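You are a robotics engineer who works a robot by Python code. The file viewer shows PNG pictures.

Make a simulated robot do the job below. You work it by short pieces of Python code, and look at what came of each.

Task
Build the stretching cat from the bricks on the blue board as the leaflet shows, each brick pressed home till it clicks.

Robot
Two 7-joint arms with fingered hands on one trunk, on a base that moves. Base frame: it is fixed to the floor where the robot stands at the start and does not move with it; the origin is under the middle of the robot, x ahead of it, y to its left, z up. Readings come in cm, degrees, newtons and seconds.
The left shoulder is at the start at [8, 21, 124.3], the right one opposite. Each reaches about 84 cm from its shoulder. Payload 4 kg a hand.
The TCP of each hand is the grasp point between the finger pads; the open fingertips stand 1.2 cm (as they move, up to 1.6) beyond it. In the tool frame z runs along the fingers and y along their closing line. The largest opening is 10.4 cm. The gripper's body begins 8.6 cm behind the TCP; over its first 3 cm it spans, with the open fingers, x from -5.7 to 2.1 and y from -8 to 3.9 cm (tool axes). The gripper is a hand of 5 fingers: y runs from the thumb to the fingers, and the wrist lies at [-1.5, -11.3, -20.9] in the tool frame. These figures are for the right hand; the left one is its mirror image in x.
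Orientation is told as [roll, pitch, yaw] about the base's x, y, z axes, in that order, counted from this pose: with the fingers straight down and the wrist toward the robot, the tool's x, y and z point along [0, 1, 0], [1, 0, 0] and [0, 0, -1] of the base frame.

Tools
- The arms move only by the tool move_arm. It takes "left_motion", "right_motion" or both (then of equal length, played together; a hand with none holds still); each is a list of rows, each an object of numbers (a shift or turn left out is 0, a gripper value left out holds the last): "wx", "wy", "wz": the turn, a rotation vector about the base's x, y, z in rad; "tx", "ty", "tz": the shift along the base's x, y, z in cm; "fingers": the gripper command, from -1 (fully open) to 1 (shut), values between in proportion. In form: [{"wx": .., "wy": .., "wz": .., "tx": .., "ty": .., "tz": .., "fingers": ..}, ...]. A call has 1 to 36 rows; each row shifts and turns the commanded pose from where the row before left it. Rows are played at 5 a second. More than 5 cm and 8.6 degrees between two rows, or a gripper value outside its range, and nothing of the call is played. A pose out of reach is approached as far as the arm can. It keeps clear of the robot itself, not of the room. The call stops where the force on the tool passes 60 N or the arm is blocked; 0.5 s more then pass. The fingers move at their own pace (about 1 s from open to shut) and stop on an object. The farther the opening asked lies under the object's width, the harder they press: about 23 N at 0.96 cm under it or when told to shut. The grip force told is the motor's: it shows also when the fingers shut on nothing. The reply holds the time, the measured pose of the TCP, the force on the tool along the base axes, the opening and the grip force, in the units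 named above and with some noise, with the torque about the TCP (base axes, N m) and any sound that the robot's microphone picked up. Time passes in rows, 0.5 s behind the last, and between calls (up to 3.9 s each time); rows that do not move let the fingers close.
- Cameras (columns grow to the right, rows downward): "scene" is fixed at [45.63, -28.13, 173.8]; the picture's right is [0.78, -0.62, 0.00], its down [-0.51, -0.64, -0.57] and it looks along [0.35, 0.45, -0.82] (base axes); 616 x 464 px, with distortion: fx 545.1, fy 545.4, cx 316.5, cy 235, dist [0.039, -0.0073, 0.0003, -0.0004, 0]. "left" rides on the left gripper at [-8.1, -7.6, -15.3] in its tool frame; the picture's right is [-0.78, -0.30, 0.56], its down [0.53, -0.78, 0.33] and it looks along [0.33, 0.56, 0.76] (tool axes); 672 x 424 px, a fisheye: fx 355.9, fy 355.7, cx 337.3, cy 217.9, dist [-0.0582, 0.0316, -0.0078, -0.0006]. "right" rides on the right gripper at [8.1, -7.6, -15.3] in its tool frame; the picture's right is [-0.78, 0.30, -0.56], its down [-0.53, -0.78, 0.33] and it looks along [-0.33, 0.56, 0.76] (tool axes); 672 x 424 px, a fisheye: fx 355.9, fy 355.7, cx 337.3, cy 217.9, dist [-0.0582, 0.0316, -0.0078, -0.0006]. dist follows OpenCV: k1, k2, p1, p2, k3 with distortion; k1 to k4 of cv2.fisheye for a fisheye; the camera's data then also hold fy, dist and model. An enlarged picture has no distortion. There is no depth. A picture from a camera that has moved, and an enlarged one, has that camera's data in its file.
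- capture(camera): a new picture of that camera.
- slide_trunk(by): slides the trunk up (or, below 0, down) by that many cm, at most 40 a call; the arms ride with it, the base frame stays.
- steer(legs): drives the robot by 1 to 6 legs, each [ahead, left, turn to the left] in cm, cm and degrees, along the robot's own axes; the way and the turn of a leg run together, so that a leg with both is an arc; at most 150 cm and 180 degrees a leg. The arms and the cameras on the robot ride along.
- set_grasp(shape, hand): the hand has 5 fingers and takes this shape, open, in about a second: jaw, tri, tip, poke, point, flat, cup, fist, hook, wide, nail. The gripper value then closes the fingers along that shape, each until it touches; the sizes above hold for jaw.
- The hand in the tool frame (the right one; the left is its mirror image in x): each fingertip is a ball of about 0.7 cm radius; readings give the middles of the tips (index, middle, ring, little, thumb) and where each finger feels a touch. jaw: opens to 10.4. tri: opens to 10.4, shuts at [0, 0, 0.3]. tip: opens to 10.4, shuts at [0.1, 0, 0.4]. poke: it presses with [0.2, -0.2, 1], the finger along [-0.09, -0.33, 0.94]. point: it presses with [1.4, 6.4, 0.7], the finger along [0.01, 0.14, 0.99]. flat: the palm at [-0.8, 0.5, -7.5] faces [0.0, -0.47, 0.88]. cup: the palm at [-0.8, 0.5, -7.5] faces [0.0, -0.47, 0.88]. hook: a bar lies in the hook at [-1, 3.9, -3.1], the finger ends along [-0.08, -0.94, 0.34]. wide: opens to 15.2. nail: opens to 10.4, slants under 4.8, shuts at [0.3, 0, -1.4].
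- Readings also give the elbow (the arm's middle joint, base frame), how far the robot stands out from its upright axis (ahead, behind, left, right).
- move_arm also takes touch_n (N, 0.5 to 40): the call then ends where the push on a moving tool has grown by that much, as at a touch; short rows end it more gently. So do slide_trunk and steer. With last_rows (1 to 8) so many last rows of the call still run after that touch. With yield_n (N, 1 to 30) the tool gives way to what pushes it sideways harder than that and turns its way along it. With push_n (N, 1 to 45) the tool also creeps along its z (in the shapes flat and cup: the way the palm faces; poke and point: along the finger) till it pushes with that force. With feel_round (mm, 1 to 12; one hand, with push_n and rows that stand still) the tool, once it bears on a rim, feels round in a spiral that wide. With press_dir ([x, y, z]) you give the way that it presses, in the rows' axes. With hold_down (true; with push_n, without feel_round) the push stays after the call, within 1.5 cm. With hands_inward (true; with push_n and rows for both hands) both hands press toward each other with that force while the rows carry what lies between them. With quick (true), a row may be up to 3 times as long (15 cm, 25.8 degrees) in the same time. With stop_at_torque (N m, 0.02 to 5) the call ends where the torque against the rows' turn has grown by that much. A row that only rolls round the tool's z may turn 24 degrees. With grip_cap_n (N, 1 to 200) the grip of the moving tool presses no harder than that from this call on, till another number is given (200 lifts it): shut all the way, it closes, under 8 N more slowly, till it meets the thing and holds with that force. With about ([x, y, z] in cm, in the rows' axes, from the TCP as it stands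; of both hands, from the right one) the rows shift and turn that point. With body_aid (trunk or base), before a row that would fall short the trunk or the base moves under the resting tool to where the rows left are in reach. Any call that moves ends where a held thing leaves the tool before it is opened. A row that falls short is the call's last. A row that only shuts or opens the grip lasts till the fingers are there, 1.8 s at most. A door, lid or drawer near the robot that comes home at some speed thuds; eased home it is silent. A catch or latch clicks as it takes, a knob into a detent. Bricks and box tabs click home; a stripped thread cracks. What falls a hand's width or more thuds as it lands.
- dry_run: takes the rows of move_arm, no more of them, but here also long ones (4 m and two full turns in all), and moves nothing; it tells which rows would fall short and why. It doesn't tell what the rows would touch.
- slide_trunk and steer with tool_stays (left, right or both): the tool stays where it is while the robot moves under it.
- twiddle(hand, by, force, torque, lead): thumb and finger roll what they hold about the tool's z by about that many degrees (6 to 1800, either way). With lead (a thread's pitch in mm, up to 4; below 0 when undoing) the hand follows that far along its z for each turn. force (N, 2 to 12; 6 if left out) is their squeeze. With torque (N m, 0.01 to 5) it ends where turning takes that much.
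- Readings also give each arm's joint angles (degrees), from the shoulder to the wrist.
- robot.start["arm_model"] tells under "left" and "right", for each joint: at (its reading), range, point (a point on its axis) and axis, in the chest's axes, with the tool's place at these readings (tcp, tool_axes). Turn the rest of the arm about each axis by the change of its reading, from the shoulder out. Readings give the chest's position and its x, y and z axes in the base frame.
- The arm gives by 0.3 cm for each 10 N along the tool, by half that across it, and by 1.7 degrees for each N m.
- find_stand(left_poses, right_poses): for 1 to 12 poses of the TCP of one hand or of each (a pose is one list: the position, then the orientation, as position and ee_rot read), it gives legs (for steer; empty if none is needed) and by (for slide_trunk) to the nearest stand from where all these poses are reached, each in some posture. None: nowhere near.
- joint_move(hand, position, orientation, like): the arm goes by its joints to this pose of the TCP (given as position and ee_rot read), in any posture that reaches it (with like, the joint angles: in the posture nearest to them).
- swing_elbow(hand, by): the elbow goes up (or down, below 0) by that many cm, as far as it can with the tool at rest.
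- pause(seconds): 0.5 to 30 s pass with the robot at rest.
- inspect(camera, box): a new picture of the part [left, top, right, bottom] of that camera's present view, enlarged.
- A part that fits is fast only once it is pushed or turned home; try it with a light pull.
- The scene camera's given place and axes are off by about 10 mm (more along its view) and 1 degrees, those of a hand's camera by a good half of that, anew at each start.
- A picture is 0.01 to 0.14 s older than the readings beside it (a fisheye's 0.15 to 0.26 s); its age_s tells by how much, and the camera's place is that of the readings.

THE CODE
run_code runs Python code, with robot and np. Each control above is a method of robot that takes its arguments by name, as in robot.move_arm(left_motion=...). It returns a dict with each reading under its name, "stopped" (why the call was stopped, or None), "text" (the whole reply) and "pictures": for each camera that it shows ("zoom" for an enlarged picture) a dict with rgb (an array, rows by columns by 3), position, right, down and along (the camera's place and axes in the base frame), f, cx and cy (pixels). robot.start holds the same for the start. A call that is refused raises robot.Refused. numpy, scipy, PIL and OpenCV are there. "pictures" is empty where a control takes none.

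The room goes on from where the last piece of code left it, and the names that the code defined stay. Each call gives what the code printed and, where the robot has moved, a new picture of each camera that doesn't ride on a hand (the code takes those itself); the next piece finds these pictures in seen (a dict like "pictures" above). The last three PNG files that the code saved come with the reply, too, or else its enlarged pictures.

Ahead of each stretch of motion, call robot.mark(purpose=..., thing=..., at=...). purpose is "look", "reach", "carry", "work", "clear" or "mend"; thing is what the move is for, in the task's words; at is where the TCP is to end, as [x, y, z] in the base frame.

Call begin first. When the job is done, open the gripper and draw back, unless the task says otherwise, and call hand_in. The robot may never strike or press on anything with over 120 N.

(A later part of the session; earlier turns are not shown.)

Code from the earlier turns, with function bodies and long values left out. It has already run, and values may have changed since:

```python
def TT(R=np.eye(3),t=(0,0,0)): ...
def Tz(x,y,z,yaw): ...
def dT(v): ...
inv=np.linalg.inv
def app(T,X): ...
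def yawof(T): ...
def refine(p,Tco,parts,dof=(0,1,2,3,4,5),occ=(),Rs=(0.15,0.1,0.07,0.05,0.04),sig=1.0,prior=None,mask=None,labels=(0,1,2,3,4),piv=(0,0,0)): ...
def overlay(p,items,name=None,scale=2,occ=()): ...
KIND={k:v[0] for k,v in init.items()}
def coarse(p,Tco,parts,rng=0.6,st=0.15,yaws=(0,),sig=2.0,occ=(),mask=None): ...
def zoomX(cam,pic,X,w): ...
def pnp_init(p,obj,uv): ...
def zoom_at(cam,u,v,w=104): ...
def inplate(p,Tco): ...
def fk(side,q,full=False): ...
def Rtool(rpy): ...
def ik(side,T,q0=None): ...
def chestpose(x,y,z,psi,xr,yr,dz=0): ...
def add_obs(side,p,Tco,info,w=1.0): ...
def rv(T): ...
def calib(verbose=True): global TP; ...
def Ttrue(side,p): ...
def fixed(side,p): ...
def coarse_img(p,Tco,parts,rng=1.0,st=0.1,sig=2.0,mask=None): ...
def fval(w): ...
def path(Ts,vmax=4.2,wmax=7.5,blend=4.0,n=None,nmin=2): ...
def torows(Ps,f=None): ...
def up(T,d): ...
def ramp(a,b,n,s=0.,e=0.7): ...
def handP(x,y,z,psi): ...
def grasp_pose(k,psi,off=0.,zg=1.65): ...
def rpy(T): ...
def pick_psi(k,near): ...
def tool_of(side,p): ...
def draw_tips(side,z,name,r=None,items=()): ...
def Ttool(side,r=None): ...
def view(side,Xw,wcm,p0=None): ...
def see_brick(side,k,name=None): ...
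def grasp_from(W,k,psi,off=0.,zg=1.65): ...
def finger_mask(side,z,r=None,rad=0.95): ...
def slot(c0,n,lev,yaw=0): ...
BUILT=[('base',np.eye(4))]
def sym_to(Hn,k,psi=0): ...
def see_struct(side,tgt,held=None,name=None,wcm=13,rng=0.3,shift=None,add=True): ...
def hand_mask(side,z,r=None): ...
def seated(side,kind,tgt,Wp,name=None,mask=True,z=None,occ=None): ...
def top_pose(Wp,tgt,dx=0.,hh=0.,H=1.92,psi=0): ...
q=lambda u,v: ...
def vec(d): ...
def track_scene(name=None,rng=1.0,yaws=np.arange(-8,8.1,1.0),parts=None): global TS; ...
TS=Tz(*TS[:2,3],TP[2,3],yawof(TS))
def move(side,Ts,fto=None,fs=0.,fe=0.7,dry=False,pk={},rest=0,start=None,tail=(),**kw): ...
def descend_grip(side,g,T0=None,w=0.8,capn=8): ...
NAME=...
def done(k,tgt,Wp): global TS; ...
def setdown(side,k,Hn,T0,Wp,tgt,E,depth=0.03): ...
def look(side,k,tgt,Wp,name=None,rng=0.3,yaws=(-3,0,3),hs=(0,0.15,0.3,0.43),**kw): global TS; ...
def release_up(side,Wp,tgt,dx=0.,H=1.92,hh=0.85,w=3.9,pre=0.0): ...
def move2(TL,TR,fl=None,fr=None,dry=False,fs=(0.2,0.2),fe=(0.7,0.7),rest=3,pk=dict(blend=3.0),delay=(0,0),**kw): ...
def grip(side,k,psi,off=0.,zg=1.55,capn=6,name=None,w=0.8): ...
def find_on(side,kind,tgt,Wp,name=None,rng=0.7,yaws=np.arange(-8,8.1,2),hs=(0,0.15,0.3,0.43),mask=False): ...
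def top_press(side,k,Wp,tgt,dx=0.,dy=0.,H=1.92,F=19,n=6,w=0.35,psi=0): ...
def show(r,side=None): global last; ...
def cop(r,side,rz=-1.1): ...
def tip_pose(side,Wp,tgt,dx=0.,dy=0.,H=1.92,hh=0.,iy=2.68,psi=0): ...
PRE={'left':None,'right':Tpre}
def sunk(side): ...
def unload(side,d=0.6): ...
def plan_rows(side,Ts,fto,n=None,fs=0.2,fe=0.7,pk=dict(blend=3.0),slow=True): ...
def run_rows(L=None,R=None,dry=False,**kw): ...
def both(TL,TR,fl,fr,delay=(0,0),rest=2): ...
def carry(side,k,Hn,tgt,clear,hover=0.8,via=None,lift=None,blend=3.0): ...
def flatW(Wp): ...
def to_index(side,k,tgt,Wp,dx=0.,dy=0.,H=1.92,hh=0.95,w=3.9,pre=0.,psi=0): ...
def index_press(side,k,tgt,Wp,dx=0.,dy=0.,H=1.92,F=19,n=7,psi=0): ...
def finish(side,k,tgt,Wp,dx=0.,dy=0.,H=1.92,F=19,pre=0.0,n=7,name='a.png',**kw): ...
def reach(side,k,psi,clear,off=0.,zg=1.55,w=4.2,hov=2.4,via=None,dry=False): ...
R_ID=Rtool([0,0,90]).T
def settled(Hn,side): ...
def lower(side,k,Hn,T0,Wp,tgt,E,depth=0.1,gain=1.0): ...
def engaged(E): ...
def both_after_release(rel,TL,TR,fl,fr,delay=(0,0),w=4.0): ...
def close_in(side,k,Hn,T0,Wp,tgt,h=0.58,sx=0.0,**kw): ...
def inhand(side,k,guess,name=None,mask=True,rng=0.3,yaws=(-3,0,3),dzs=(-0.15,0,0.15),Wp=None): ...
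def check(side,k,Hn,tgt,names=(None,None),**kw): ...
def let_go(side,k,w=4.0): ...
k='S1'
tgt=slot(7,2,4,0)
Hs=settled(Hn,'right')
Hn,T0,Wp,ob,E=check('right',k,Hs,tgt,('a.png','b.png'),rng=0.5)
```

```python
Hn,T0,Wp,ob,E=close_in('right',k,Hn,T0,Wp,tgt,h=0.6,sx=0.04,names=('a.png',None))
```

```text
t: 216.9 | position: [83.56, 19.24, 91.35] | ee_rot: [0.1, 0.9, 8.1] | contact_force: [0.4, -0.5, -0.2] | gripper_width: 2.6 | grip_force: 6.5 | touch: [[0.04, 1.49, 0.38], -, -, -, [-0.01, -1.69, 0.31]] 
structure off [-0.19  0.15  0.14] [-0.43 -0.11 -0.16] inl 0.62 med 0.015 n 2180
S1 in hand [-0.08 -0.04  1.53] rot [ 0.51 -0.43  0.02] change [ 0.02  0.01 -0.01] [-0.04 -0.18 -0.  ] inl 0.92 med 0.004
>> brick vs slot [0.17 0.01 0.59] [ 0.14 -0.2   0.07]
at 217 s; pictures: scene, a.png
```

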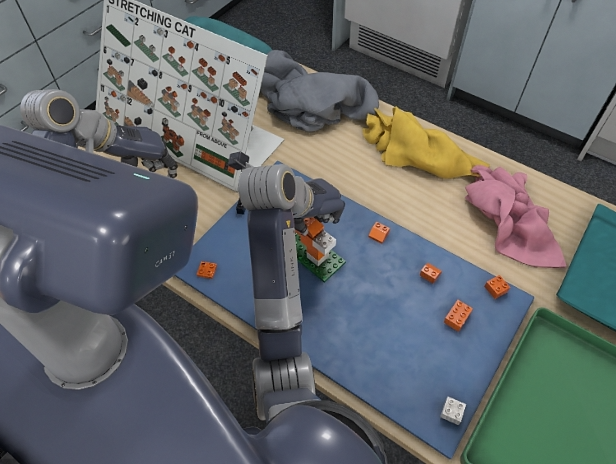

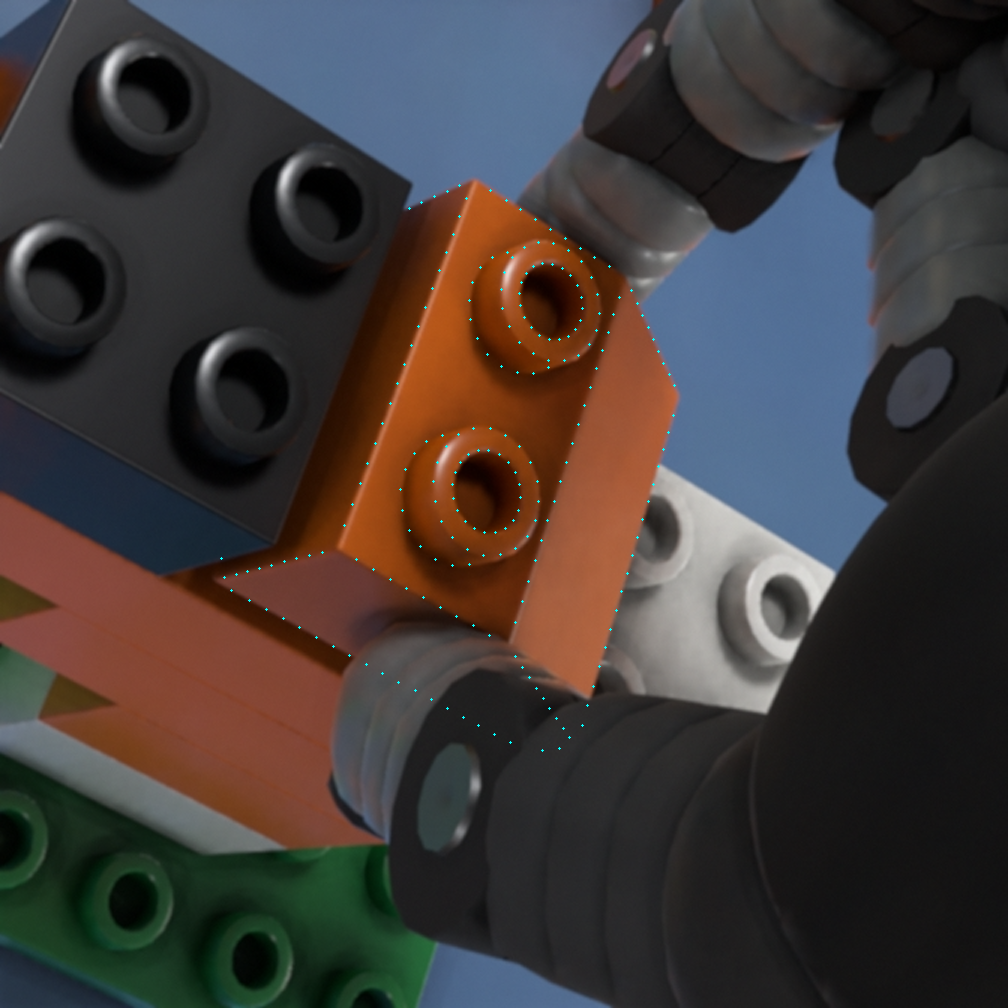

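```python
lower('right',k,Hn,T0,Wp,tgt,E,depth=0.12)
Wp,E=look('right',k,tgt,Wp,'a.png');print(engaged(E))
```

```text
t: 218.0 | position: [83.54, 19.31, 91.01] | ee_rot: [0.2, 0.8, 8.0] | contact_force: [-0.2, -2.4, 3.8] | gripper_width: 2.62 | grip_force: 6.2 | touch: [[-0.05, 1.47, 0.38], -, -, -, [-0.11, -1.7, 0.28]] 
structure off [-0.28  0.09  0.13] [ 0.07 -0.02  0.05] inl 0.66 med 0.014 n 2090
>> brick on slot [0.05 0.02 0.3 ] [-0.24 -1.27  0.03] inl 0.94 med 0.003 [3.9 3.9 3.9 3.9]
   brick in tool [-0.14 -0.04  1.46]
True
at 218 s; pictures: scene, a.png
```

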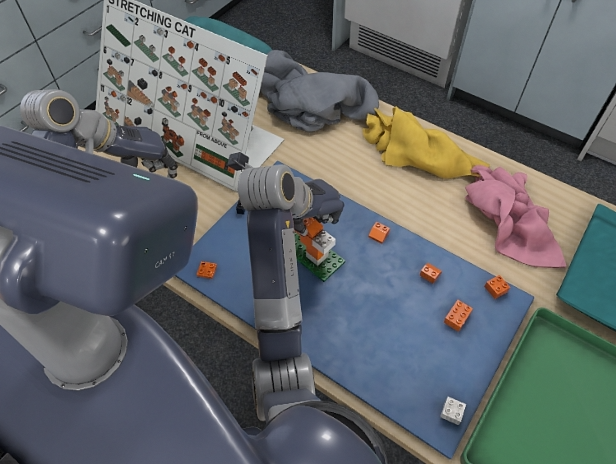

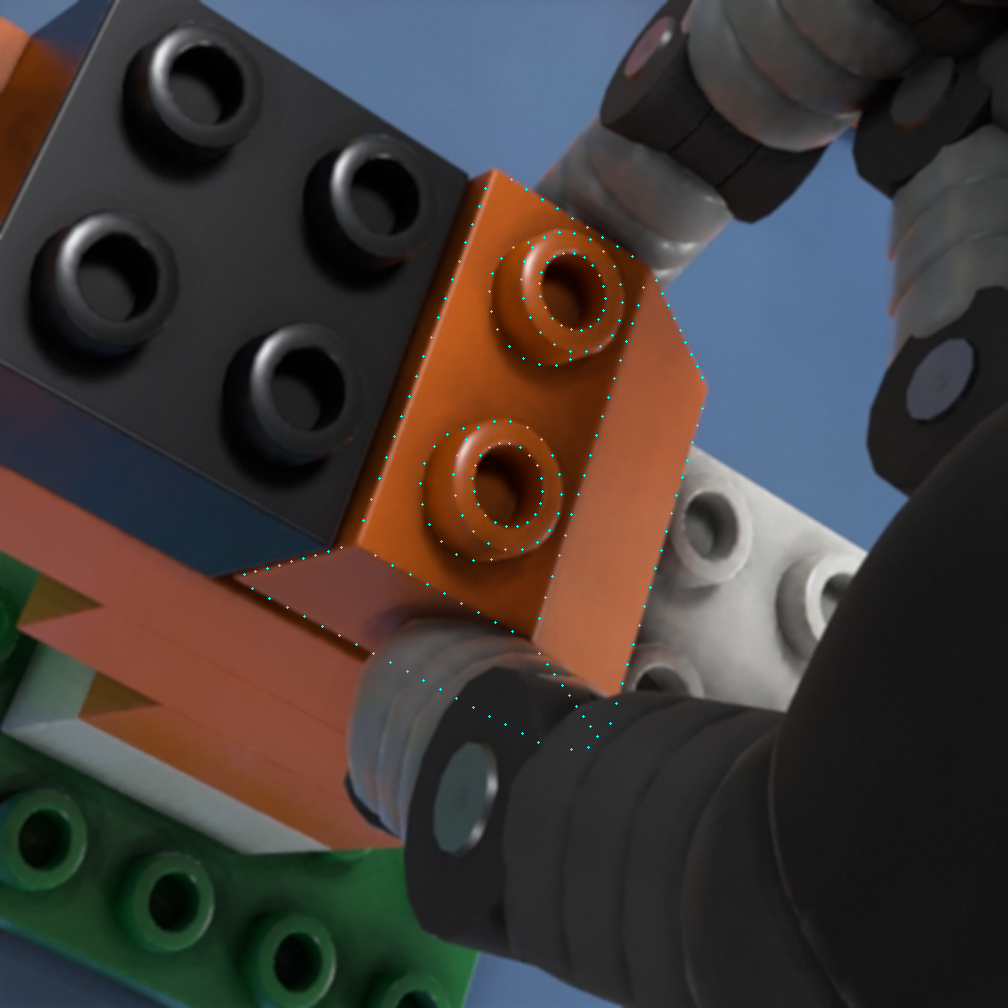

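```python
Wp,E,ok=finish('right',k,tgt,Wp,dx=-0.15,pre=0.0)
```

```text
t: 221.2 | position: [80.7, 19.01, 93.54] | ee_rot: [0.0, 0.1, 8.0] | contact_force: [-0.4, 0.4, 0.6] | gripper_width: 3.75 | grip_force: 0.0 
structure off [-0.32 -0.07  0.07] [-0.07  0.    0.01] inl 0.73 med 0.011 n 2266
>> brick on slot [0.03 0.02 0.3 ] [-0.03 -1.28  0.04] inl 0.93 med 0.003 [4. 4. 4. 4.]
   brick in tool [-0.18  2.56  3.99]
index off [0.01 0.21 0.82]
t: 223.1 | position: [80.64, 19.0, 92.15] | ee_rot: [0.8, -1.5, 7.8] | contact_force: [1.8, -1.5, 17.0] | mean force: [0.63, -0.48, 11.86] | gripper_width: 4.06 | grip_force: 0.1 | touch: [[0.34, 2.77, 1.04], -, -, -, -] 
cop (array([-0.44,  2.98]), array([ 1.74,  1.57, 17.  ]))
structure off [-0.26  0.    0.16] [ 0.05 -0.02 -0.05] inl 0.72 med 0.012 n 2230
>> brick on slot [ 0.05  0.04 -0.01] [ 0.21 -1.84 -0.02] inl 0.93 med 0.003 [3.99 3.88 3.88 3.88]
   brick in tool [-0.31  2.65  3.02]
NOT HOME
at 223 s; pictures: scene, a.png
```

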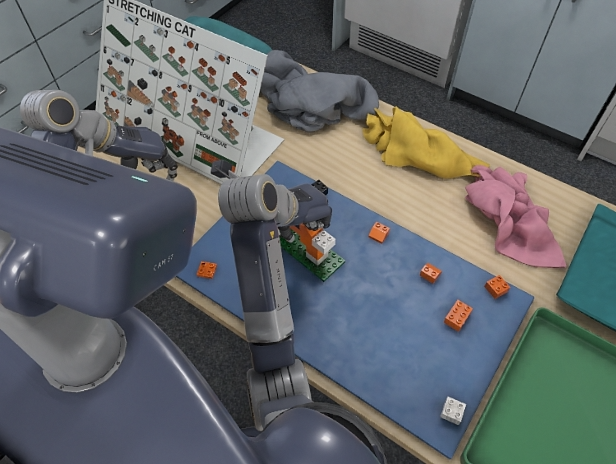

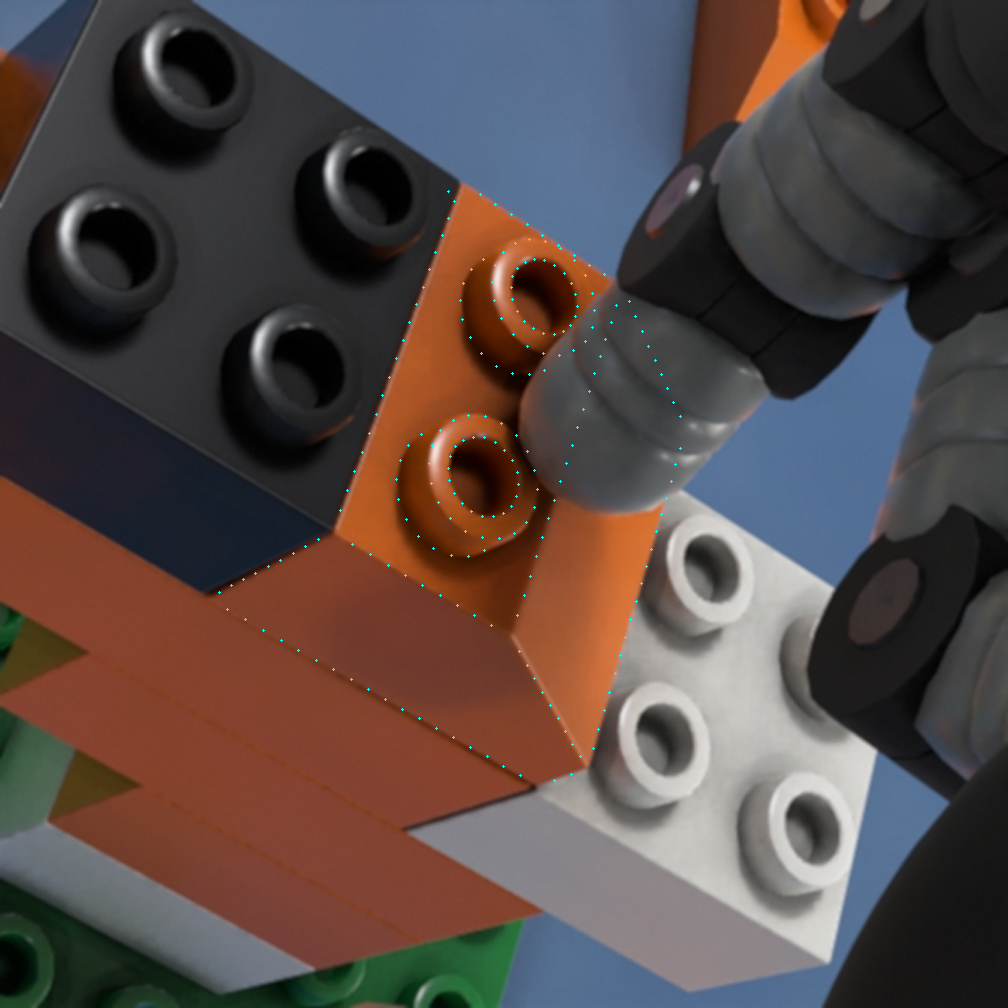

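```python
def press_more(side,k,tgt,Wp,d=(0,0),F=25,n=4,name='a.png',**kw):
    dd=Wp[:3,:3]@np.array([d[0],d[1],0.]);dd[2]=0
    if PRE[side] is not None: PRE[side][:3,3]+=dd
    r=show(robot.move_arm(**{side+'_motion':[vec(dd)]+[{}]*(n-1)},push_n=F),side);print('cop',cop(r,side))
    Wp,E=look(side,k,tgt,Wp,name,rng=0.15,yaws=(0,),hs=(-0.15,0,0.15,0.3),**kw)
    ok='click' in r['text'] and E[2,3]<0.08 and np.hypot(*rv(E)[:2])<1.5
    if ok: done(k,tgt,Wp)
    print('OK' if ok else 'NOT HOME');return Wp,E,ok
Wp,E,ok=press_more('right',k,tgt,Wp,d=(0.15,0.0),F=24)
```

```text
t: 224.2 | position: [80.63, 19.01, 92.12] | ee_rot: [0.8, -2.0, 8.0] | contact_force: [0.3, -1.5, 24.0] | mean force: [-0.17, -1.76, 23.79] | gripper_width: 3.72 | grip_force: 0.0 | touch: [[0.33, 2.75, 1.19], -, -, -, -] | heard: click 
cop (array([-0.42,  2.87]), array([ 1.53,  0.08, 24.  ]))
structure off [-0.35  0.14  0.09] [ 0.01 -0.03  0.04] inl 0.71 med 0.012 n 2241
>> brick on slot [ 0.04  0.04 -0.05] [ 0.17 -0.3  -0.02] inl 0.95 med 0.003 [3.96 3.96 3.96 3.96]
   brick in tool [-0.21  2.65  3.09]
OK
at 224 s; pictures: scene, a.png
```

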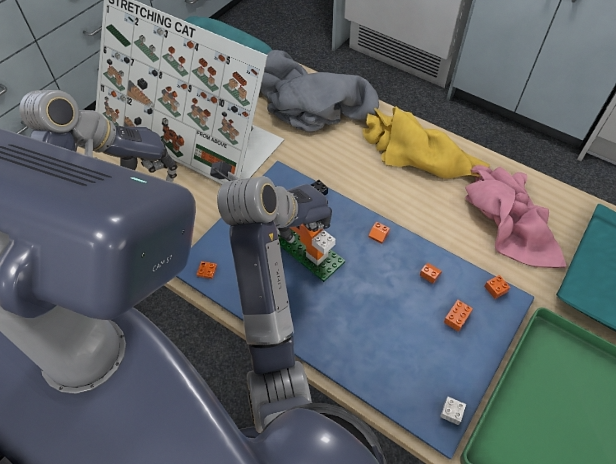

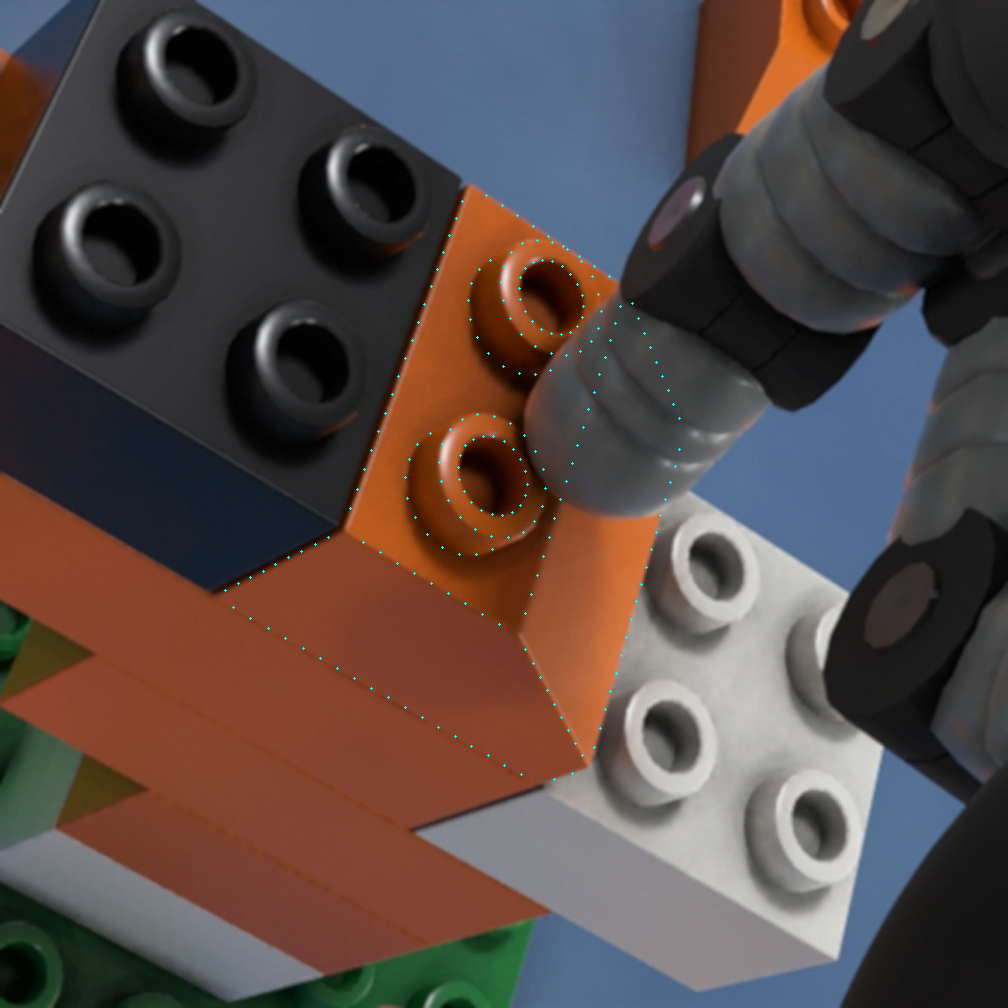

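```python
k='S2'
r=reach('right',k,94.1,clear=13.2,off=0.2)
if r is not None:
    Hn=grip('right',k,94.1,off=0.2,zg=1.6,capn=6,name='a.png')
    print(rv(inv(TT(R_ID))@Hn))
```

```text
every row is in reach
t: 228.8 | position: [97.53, 14.11, 84.59] | ee_rot: [0.0, -0.2, 109.3] | contact_force: [-0.1, 0.3, 0.8] | mean force: [0.0, -0.14, -0.32] | gripper_width: 4.13 | grip_force: 0.1 
S2 off [ 0.13 -0.12 -0.  ] yaw -0.0 inl 0.83 med 0.006
t: 231.0 | position: [97.05, 14.14, 82.66] | ee_rot: [0.0, -0.2, 109.3] | contact_force: [-0.2, -1.0, -0.3] | mean force: [-0.23, 0.14, 0.33] | gripper_width: 2.59 | grip_force: 5.7 | touch: [[-0.05, 1.6, 0.42], -, -, -, [0.0, -1.55, 0.34]] 
S2 in hand [ 0.16 -0.02  1.59] rot [  -1.92   -1.12 -179.22] change [0.26 0.03 0.14] [ 0.5  -1.19  0.67] inl 0.85 med 0.004
[  -1.92   -1.12 -179.22]
at 231 s; pictures: scene, a.png
```

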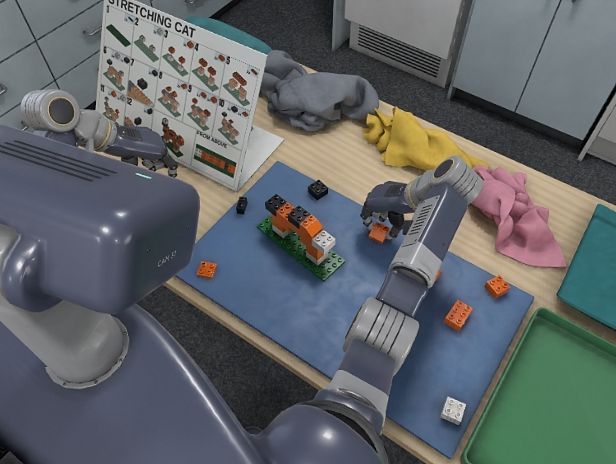

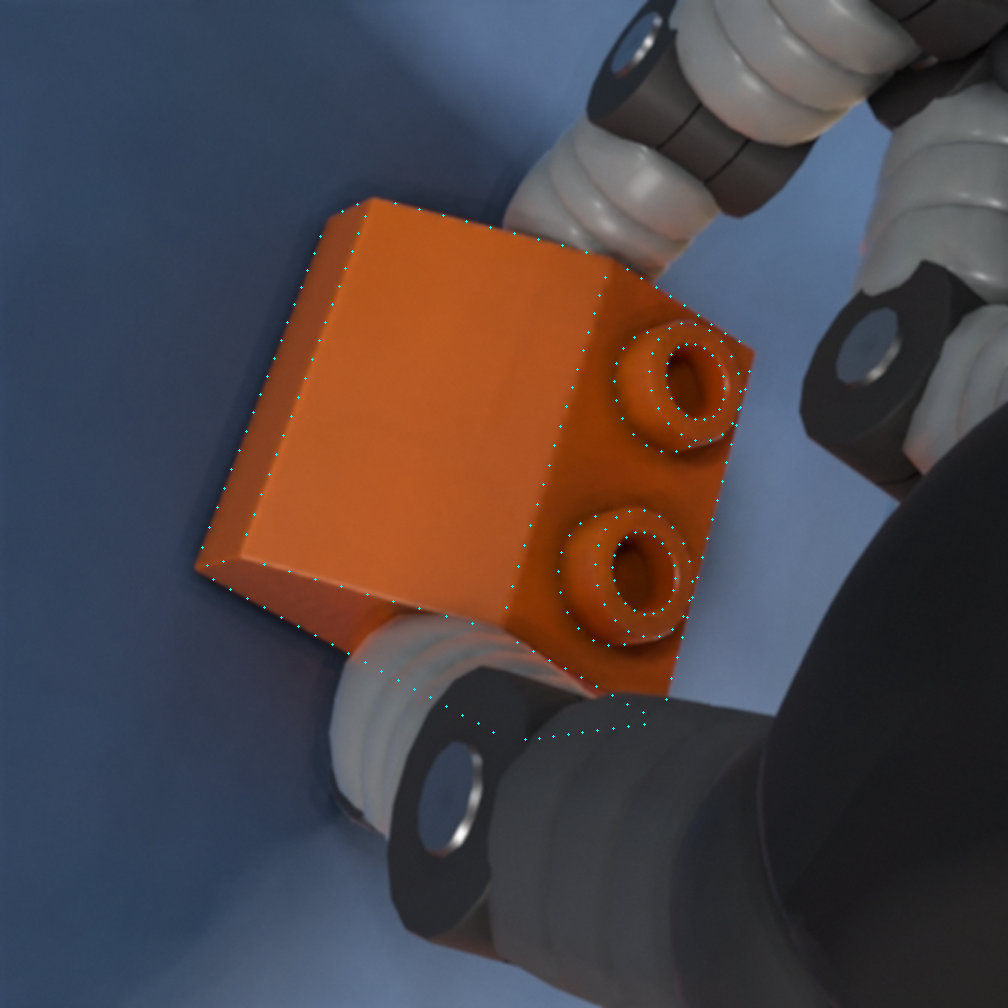

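```python
def lower(side,k,Hn,T0,Wp,tgt,E,depth=0.1,gain=1.0):
    seat=Wp@tgt@inv(Hn);robot.mark(purpose='work',thing=NAME[k],at=list(seat[:3,3]))
    h=min(E[2,3]-0.02,0.58);B=T0@Hn
    c=(Wp@tgt)[:3,:3]@np.array([-E[0,3]*gain,-E[1,3]*gain,0]);c[2]=h-E[2,3]
    yw=-yawof(inv(Wp@tgt)@B);A=TT(t=B[:3,3]+c)@Tz(0,0,0,yw)@TT(t=-B[:3,3])@T0
    rows=torows([T0,A])+([{}] if np.hypot(*c[:2])>0.08 else [])+[{'tz':-(h-depth)/2},{'tz':-(h-depth)/2},{}]
    return show(robot.move_arm(**{side+'_motion':rows}),side)
tgt=slot(3,2,4,180)
carry('right',k,Hn,TT(t=(-0.55,0,0))@tgt,11.7,hover=0.9)
Hn,T0,Wp,ob,E=check('right',k,Hn,tgt,('a.png','b.png'),rng=0.5)
```

```text
every row is in reach
t: 235.8 | position: [82.89, 26.35, 91.68] | ee_rot: [-1.5, -0.3, 7.4] | contact_force: [-0.8, 0.3, 0.4] | mean force: [0.0, 0.13, -0.28] | gripper_width: 2.47 | grip_force: 6.2 | touch: [[-0.07, 1.61, 0.35], -, -, -, [-0.02, -1.59, 0.33]] 
structure off [-0.08  0.08  0.02] [ 0.23 -0.04  0.05] inl 0.69 med 0.016 n 1981
S2 in hand [ 0.15 -0.01  1.58] rot [  0.91   2.47 179.18] change [-0.01 -0.    0.01] [ 0.85  0.63 -1.58] inl 0.93 med 0.005
>> brick vs slot [ 0.82 -0.49  0.74] [ 1.12  0.92 -1.51]
at 236 s; pictures: scene, b.png, a.png
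```

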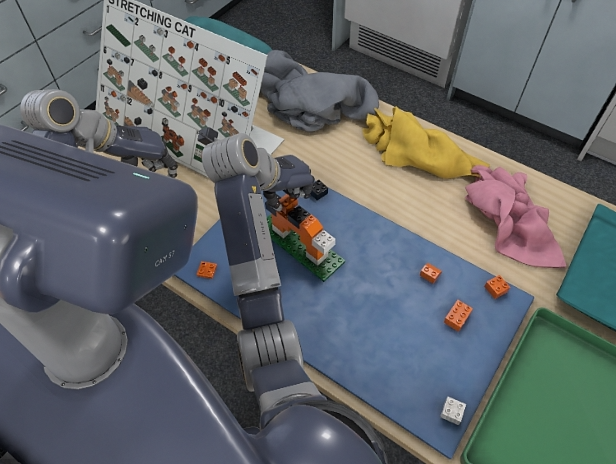

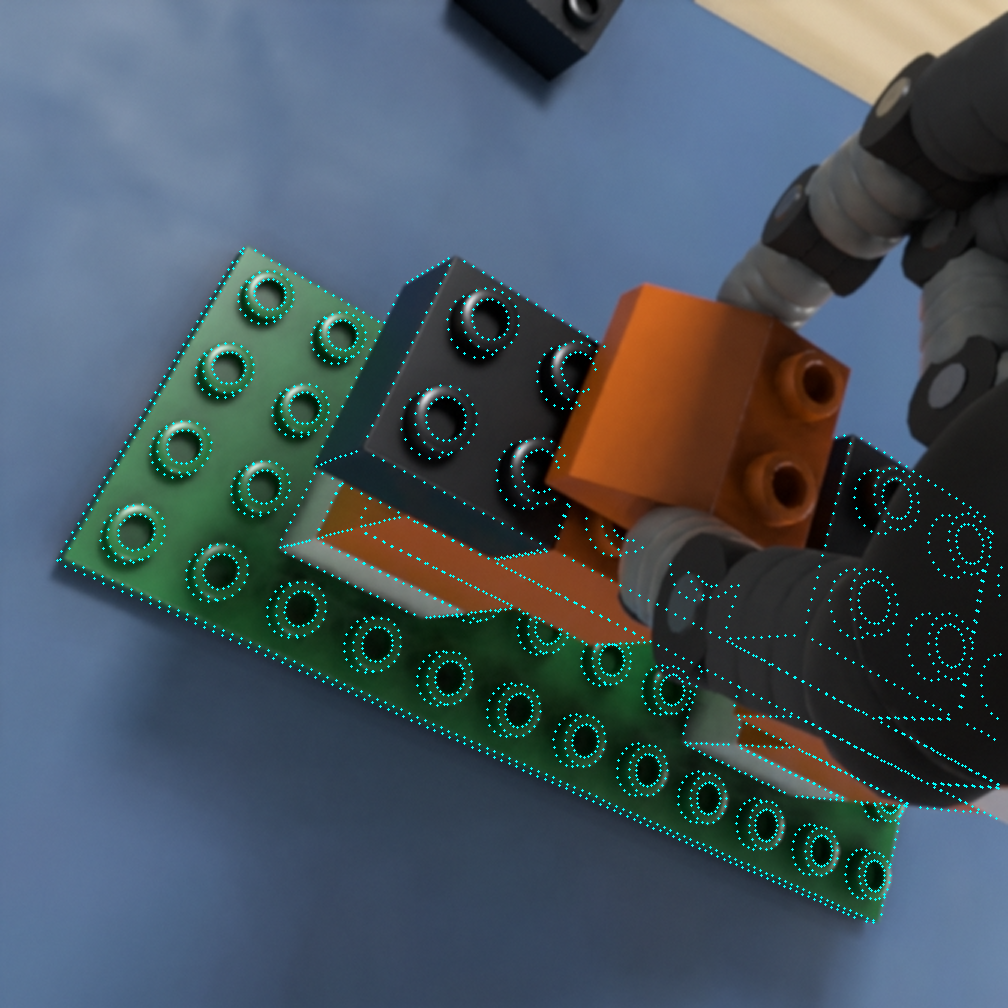

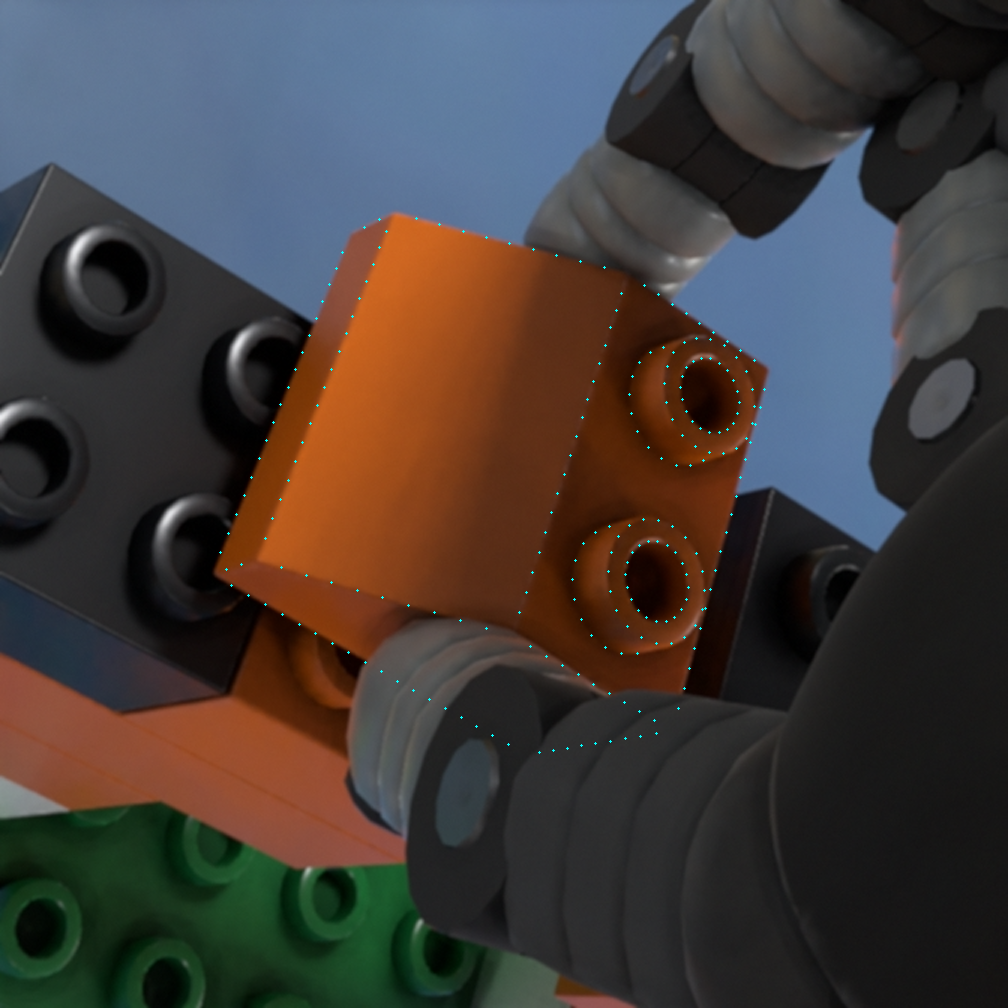

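```python
Hn,T0,Wp,ob,E=close_in('right',k,Hn,T0,Wp,tgt,h=0.62,sx=-0.04,names=('a.png',None))
```

```text
t: 236.6 | position: [82.34, 25.53, 91.49] | ee_rot: [-0.7, -1.2, 9.0] | contact_force: [-0.1, 0.1, -0.7] | gripper_width: 2.54 | grip_force: 6.2 | touch: [[0.04, 1.48, 0.4], -, -, -, [0.0, -1.59, 0.34]] 
structure off [-0.16  0.17  0.05] [0.2  0.15 0.08] inl 0.69 med 0.016 n 2071
S2 in hand [ 0.1  -0.05  1.57] rot [  0.36   1.12 178.95] change [-0.05  0.03  0.01] [-0.87  0.34 -0.24] inl 0.93 med 0.005
>> brick vs slot [0.04 0.07 0.75] [-0.8   0.29 -0.22]
at 237 s; pictures: scene, a.png
```

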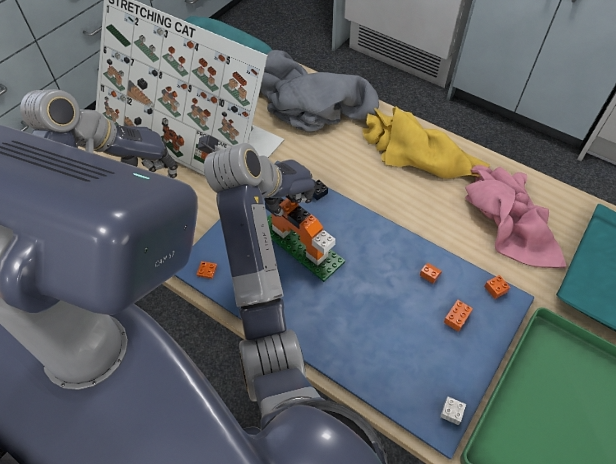

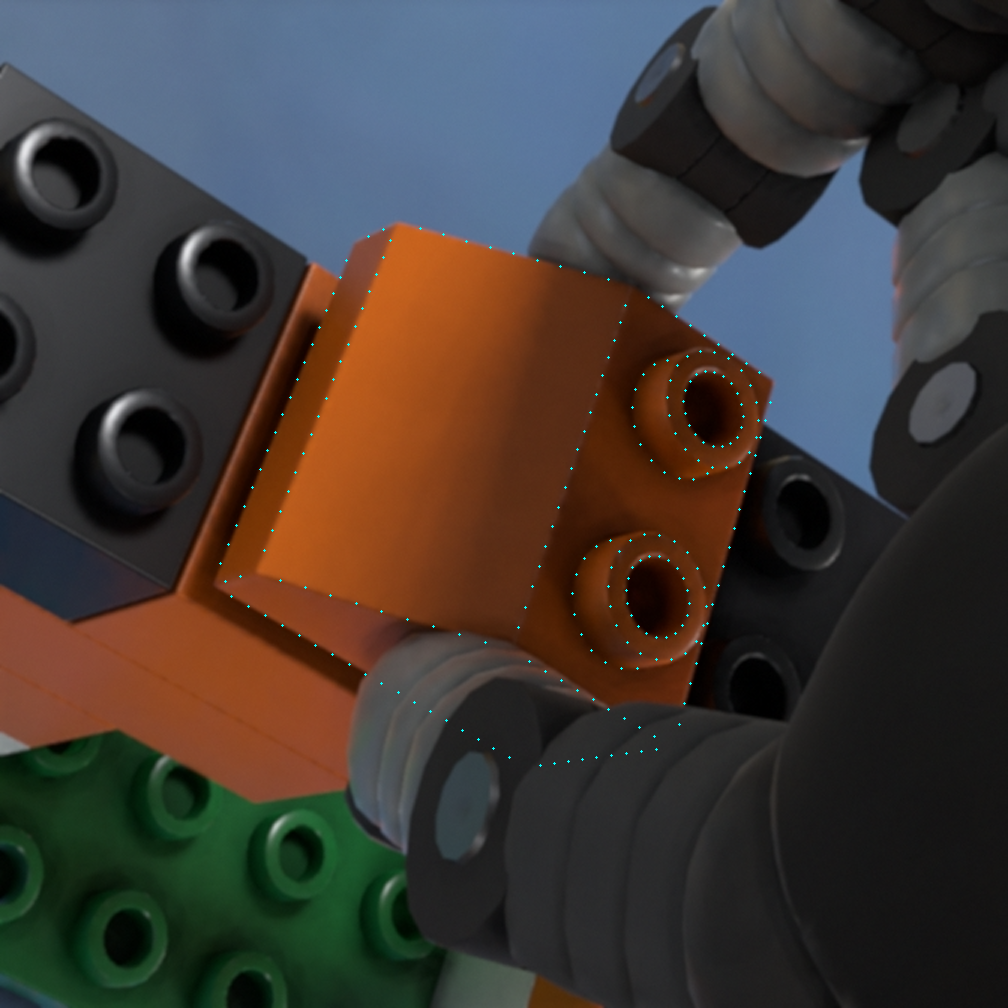

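```python
lower('right',k,Hn,T0,Wp,tgt,E,depth=0.12)
Wp,E=look('right',k,tgt,Wp,'a.png');print(engaged(E))
```

```text
t: 237.5 | position: [82.52, 25.47, 91.1] | ee_rot: [-0.6, -1.3, 9.0] | contact_force: [0.6, 0.9, 3.6] | gripper_width: 2.56 | grip_force: 6.0 | touch: [[0.03, 1.55, 0.32], -, -, -, [-0.11, -1.56, 0.34]] 
structure off [-0.06  0.01  0.1 ] [ 0.12 -0.05 -0.06] inl 0.71 med 0.014 n 2039
>> brick on slot [0.01 0.04 0.38] [-0.73 -0.49 -0.37] inl 0.93 med 0.005 [3.44 3.44 3.44 3.44]
   brick in tool [ 0.14 -0.05  1.5 ]
False
at 238 s; pictures: scene, a.png
```

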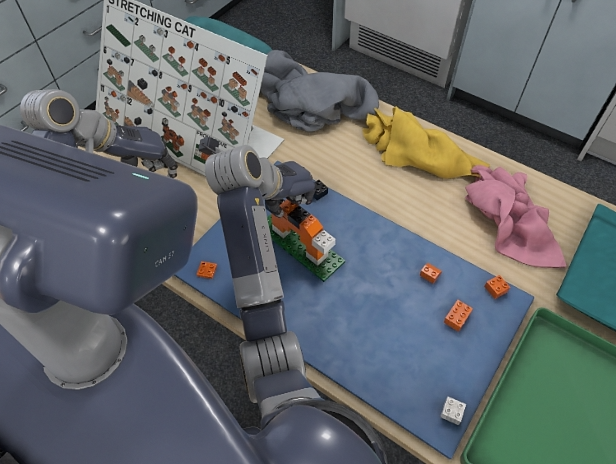

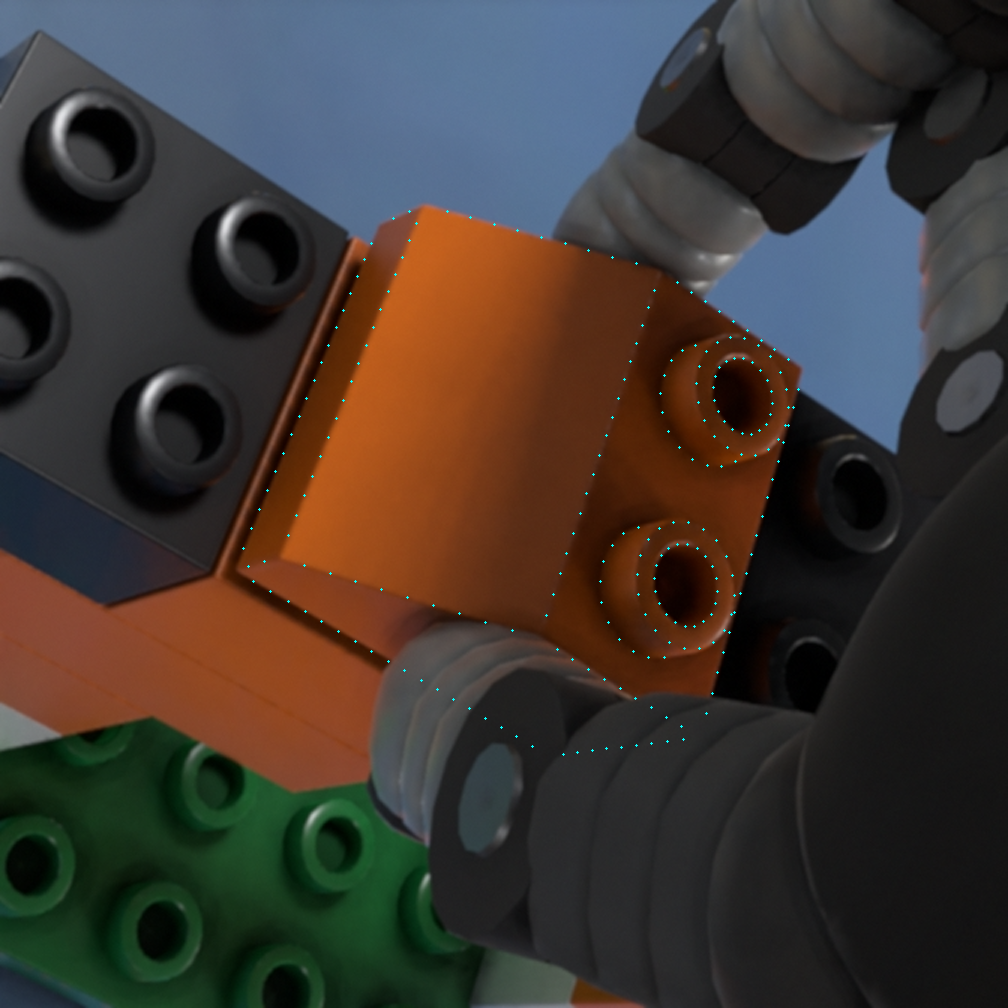

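```python
def side_look(side,k,tgt,name='b.png',wcm=12):
    z=view(side,app(TS@tgt,[0,0,0]),wcm);T=inv(Ttrue(side,z))@TS;occ=[(KIND[k],up(tgt,0.3))]
    T=coarse(z,T,BUILT,rng=0.8,st=0.05,sig=2.0,occ=occ)[0]
    T,info=refine(z,T,BUILT,Rs=(0.15,0.1,0.07,0.05,0.04),prior=[.3,.3,.2,.5,.5,1],occ=occ,piv=tgt[:3,3])
    print('struct',info['inl'],info['med'])
    oc=[(kk,inv(tgt)@T_) for kk,T_ in BUILT if not np.allclose(T_,tgt)]
    parts=[(KIND[k],np.eye(4))]
    for hh in (0.0,0.3,0.43):
        T1,info=refine(z,T@up(tgt,hh),parts,Rs=(0.12,0.1,0.08,0.06,0.04),prior=[.1,.1,.3,2,2,2],piv=(0,0,1.0),occ=oc)
        E=inv(T@tgt)@T1;print(hh,E[:3,3],rv(E),'inl %.2f'%info['inl'])
    if name: overlay(z,[(T1,parts)],name,1.5,occ=oc)
    return z,T,E
z,T,E2=side_look('left',k,tgt)
```

```text
struct 0.8302059496567505 0.00995042324432843
0.0 [-0.01  0.01 -0.03] [ 0.9   0.5  -0.82] inl 0.44
0.3 [-0.04 -0.04  0.31] [-1.1   0.29 -0.1 ] inl 0.93
0.43 [-0.04 -0.03  0.32] [-1.09  0.3  -0.1 ] inl 0.93
at 238 s; pictures: b.png
```

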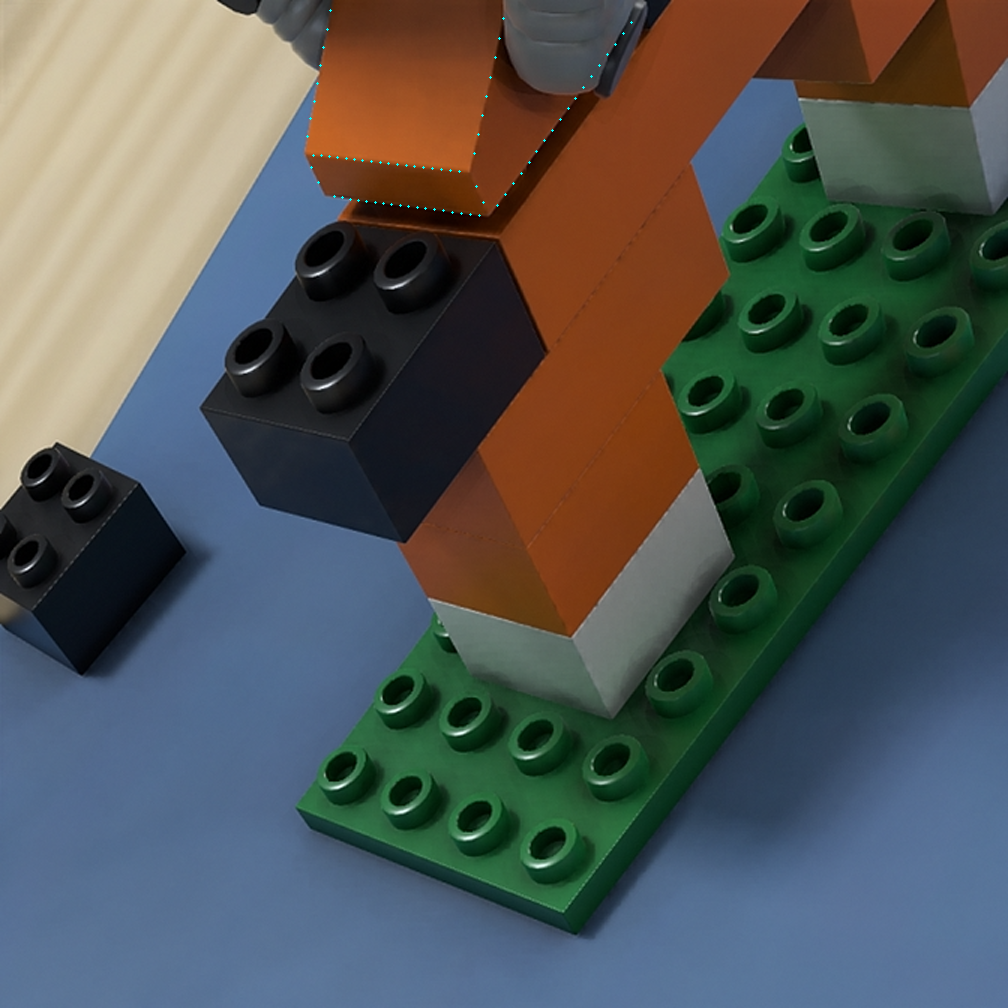

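```python
def finish(side,k,tgt,Wp,dx=0.,dy=0.,H=1.92,F=19,pre=0.0,n=7,name='a.png',zmax=0.42,**kw):
    to_index(side,k,tgt,Wp,dx=dx,dy=dy,H=H,pre=pre)
    Wp,E=look(side,k,tgt,Wp,name,**kw)
    if np.hypot(E[0,3],E[1,3])>0.09 or E[2,3]>zmax or abs(rv(E)[2])>2.5 or np.hypot(*rv(E)[:2])>4:
        print('NOT ENGAGED');return Wp,E,False
    r=index_press(side,k,tgt,Wp,dx=dx,dy=dy,H=H,F=F,n=n)
    Wp,E=look(side,k,tgt,Wp,name,rng=0.15,yaws=(0,),hs=(-0.15,0,0.15,0.3),**kw)
    ok='click' in r['text'] and E[2,3]<0.12 and np.hypot(*rv(E)[:2])<1.5
    if ok: done(k,tgt,Wp)
    print('OK' if ok else 'NOT HOME');return Wp,E,ok
Wp,E,ok=finish('right',k,tgt,Wp,dx=0.03,pre=0.0,F=24,n=8)
```

```text
t: 240.3 | position: [79.73, 25.26, 93.46] | ee_rot: [-0.2, 0.0, 8.1] | contact_force: [0.0, 0.1, -0.1] | gripper_width: 3.78 | grip_force: 0.1 
structure off [ 0.05  0.14 -0.02] [ 0.33 -0.16 -0.38] inl 0.65 med 0.013 n 2062
>> brick on slot [0.01 0.02 0.37] [-1.34 -0.53  0.11] inl 0.93 med 0.005 [3.57 3.57 3.57 3.57]
   brick in tool [0.   2.62 3.91]
index off [-0.04  0.09  0.81]
t: 242.4 | position: [79.76, 25.24, 92.14] | ee_rot: [0.7, -2.3, 7.9] | contact_force: [0.2, -2.6, 25.0] | mean force: [0.54, -1.69, 15.99] | gripper_width: 3.83 | grip_force: 0.0 | touch: [[-0.03, 2.74, 1.12], -, -, -, -] | heard: click 
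cop (array([0.11, 2.72]), array([ 2.6 , -0.17, 25.  ]))
structure off [-0.05 -0.05  0.05] [ 0.11 -0.01  0.07] inl 0.64 med 0.013 n 1934
>> brick on slot [0.04 0.05 0.03] [ 0.43 -0.8  -0.23] inl 0.88 med 0.006 [3.15 3.15 3.15 3.15]
   brick in tool [-0.04  2.54  2.92]
OK
at 242 s; pictures: scene, a.png
```

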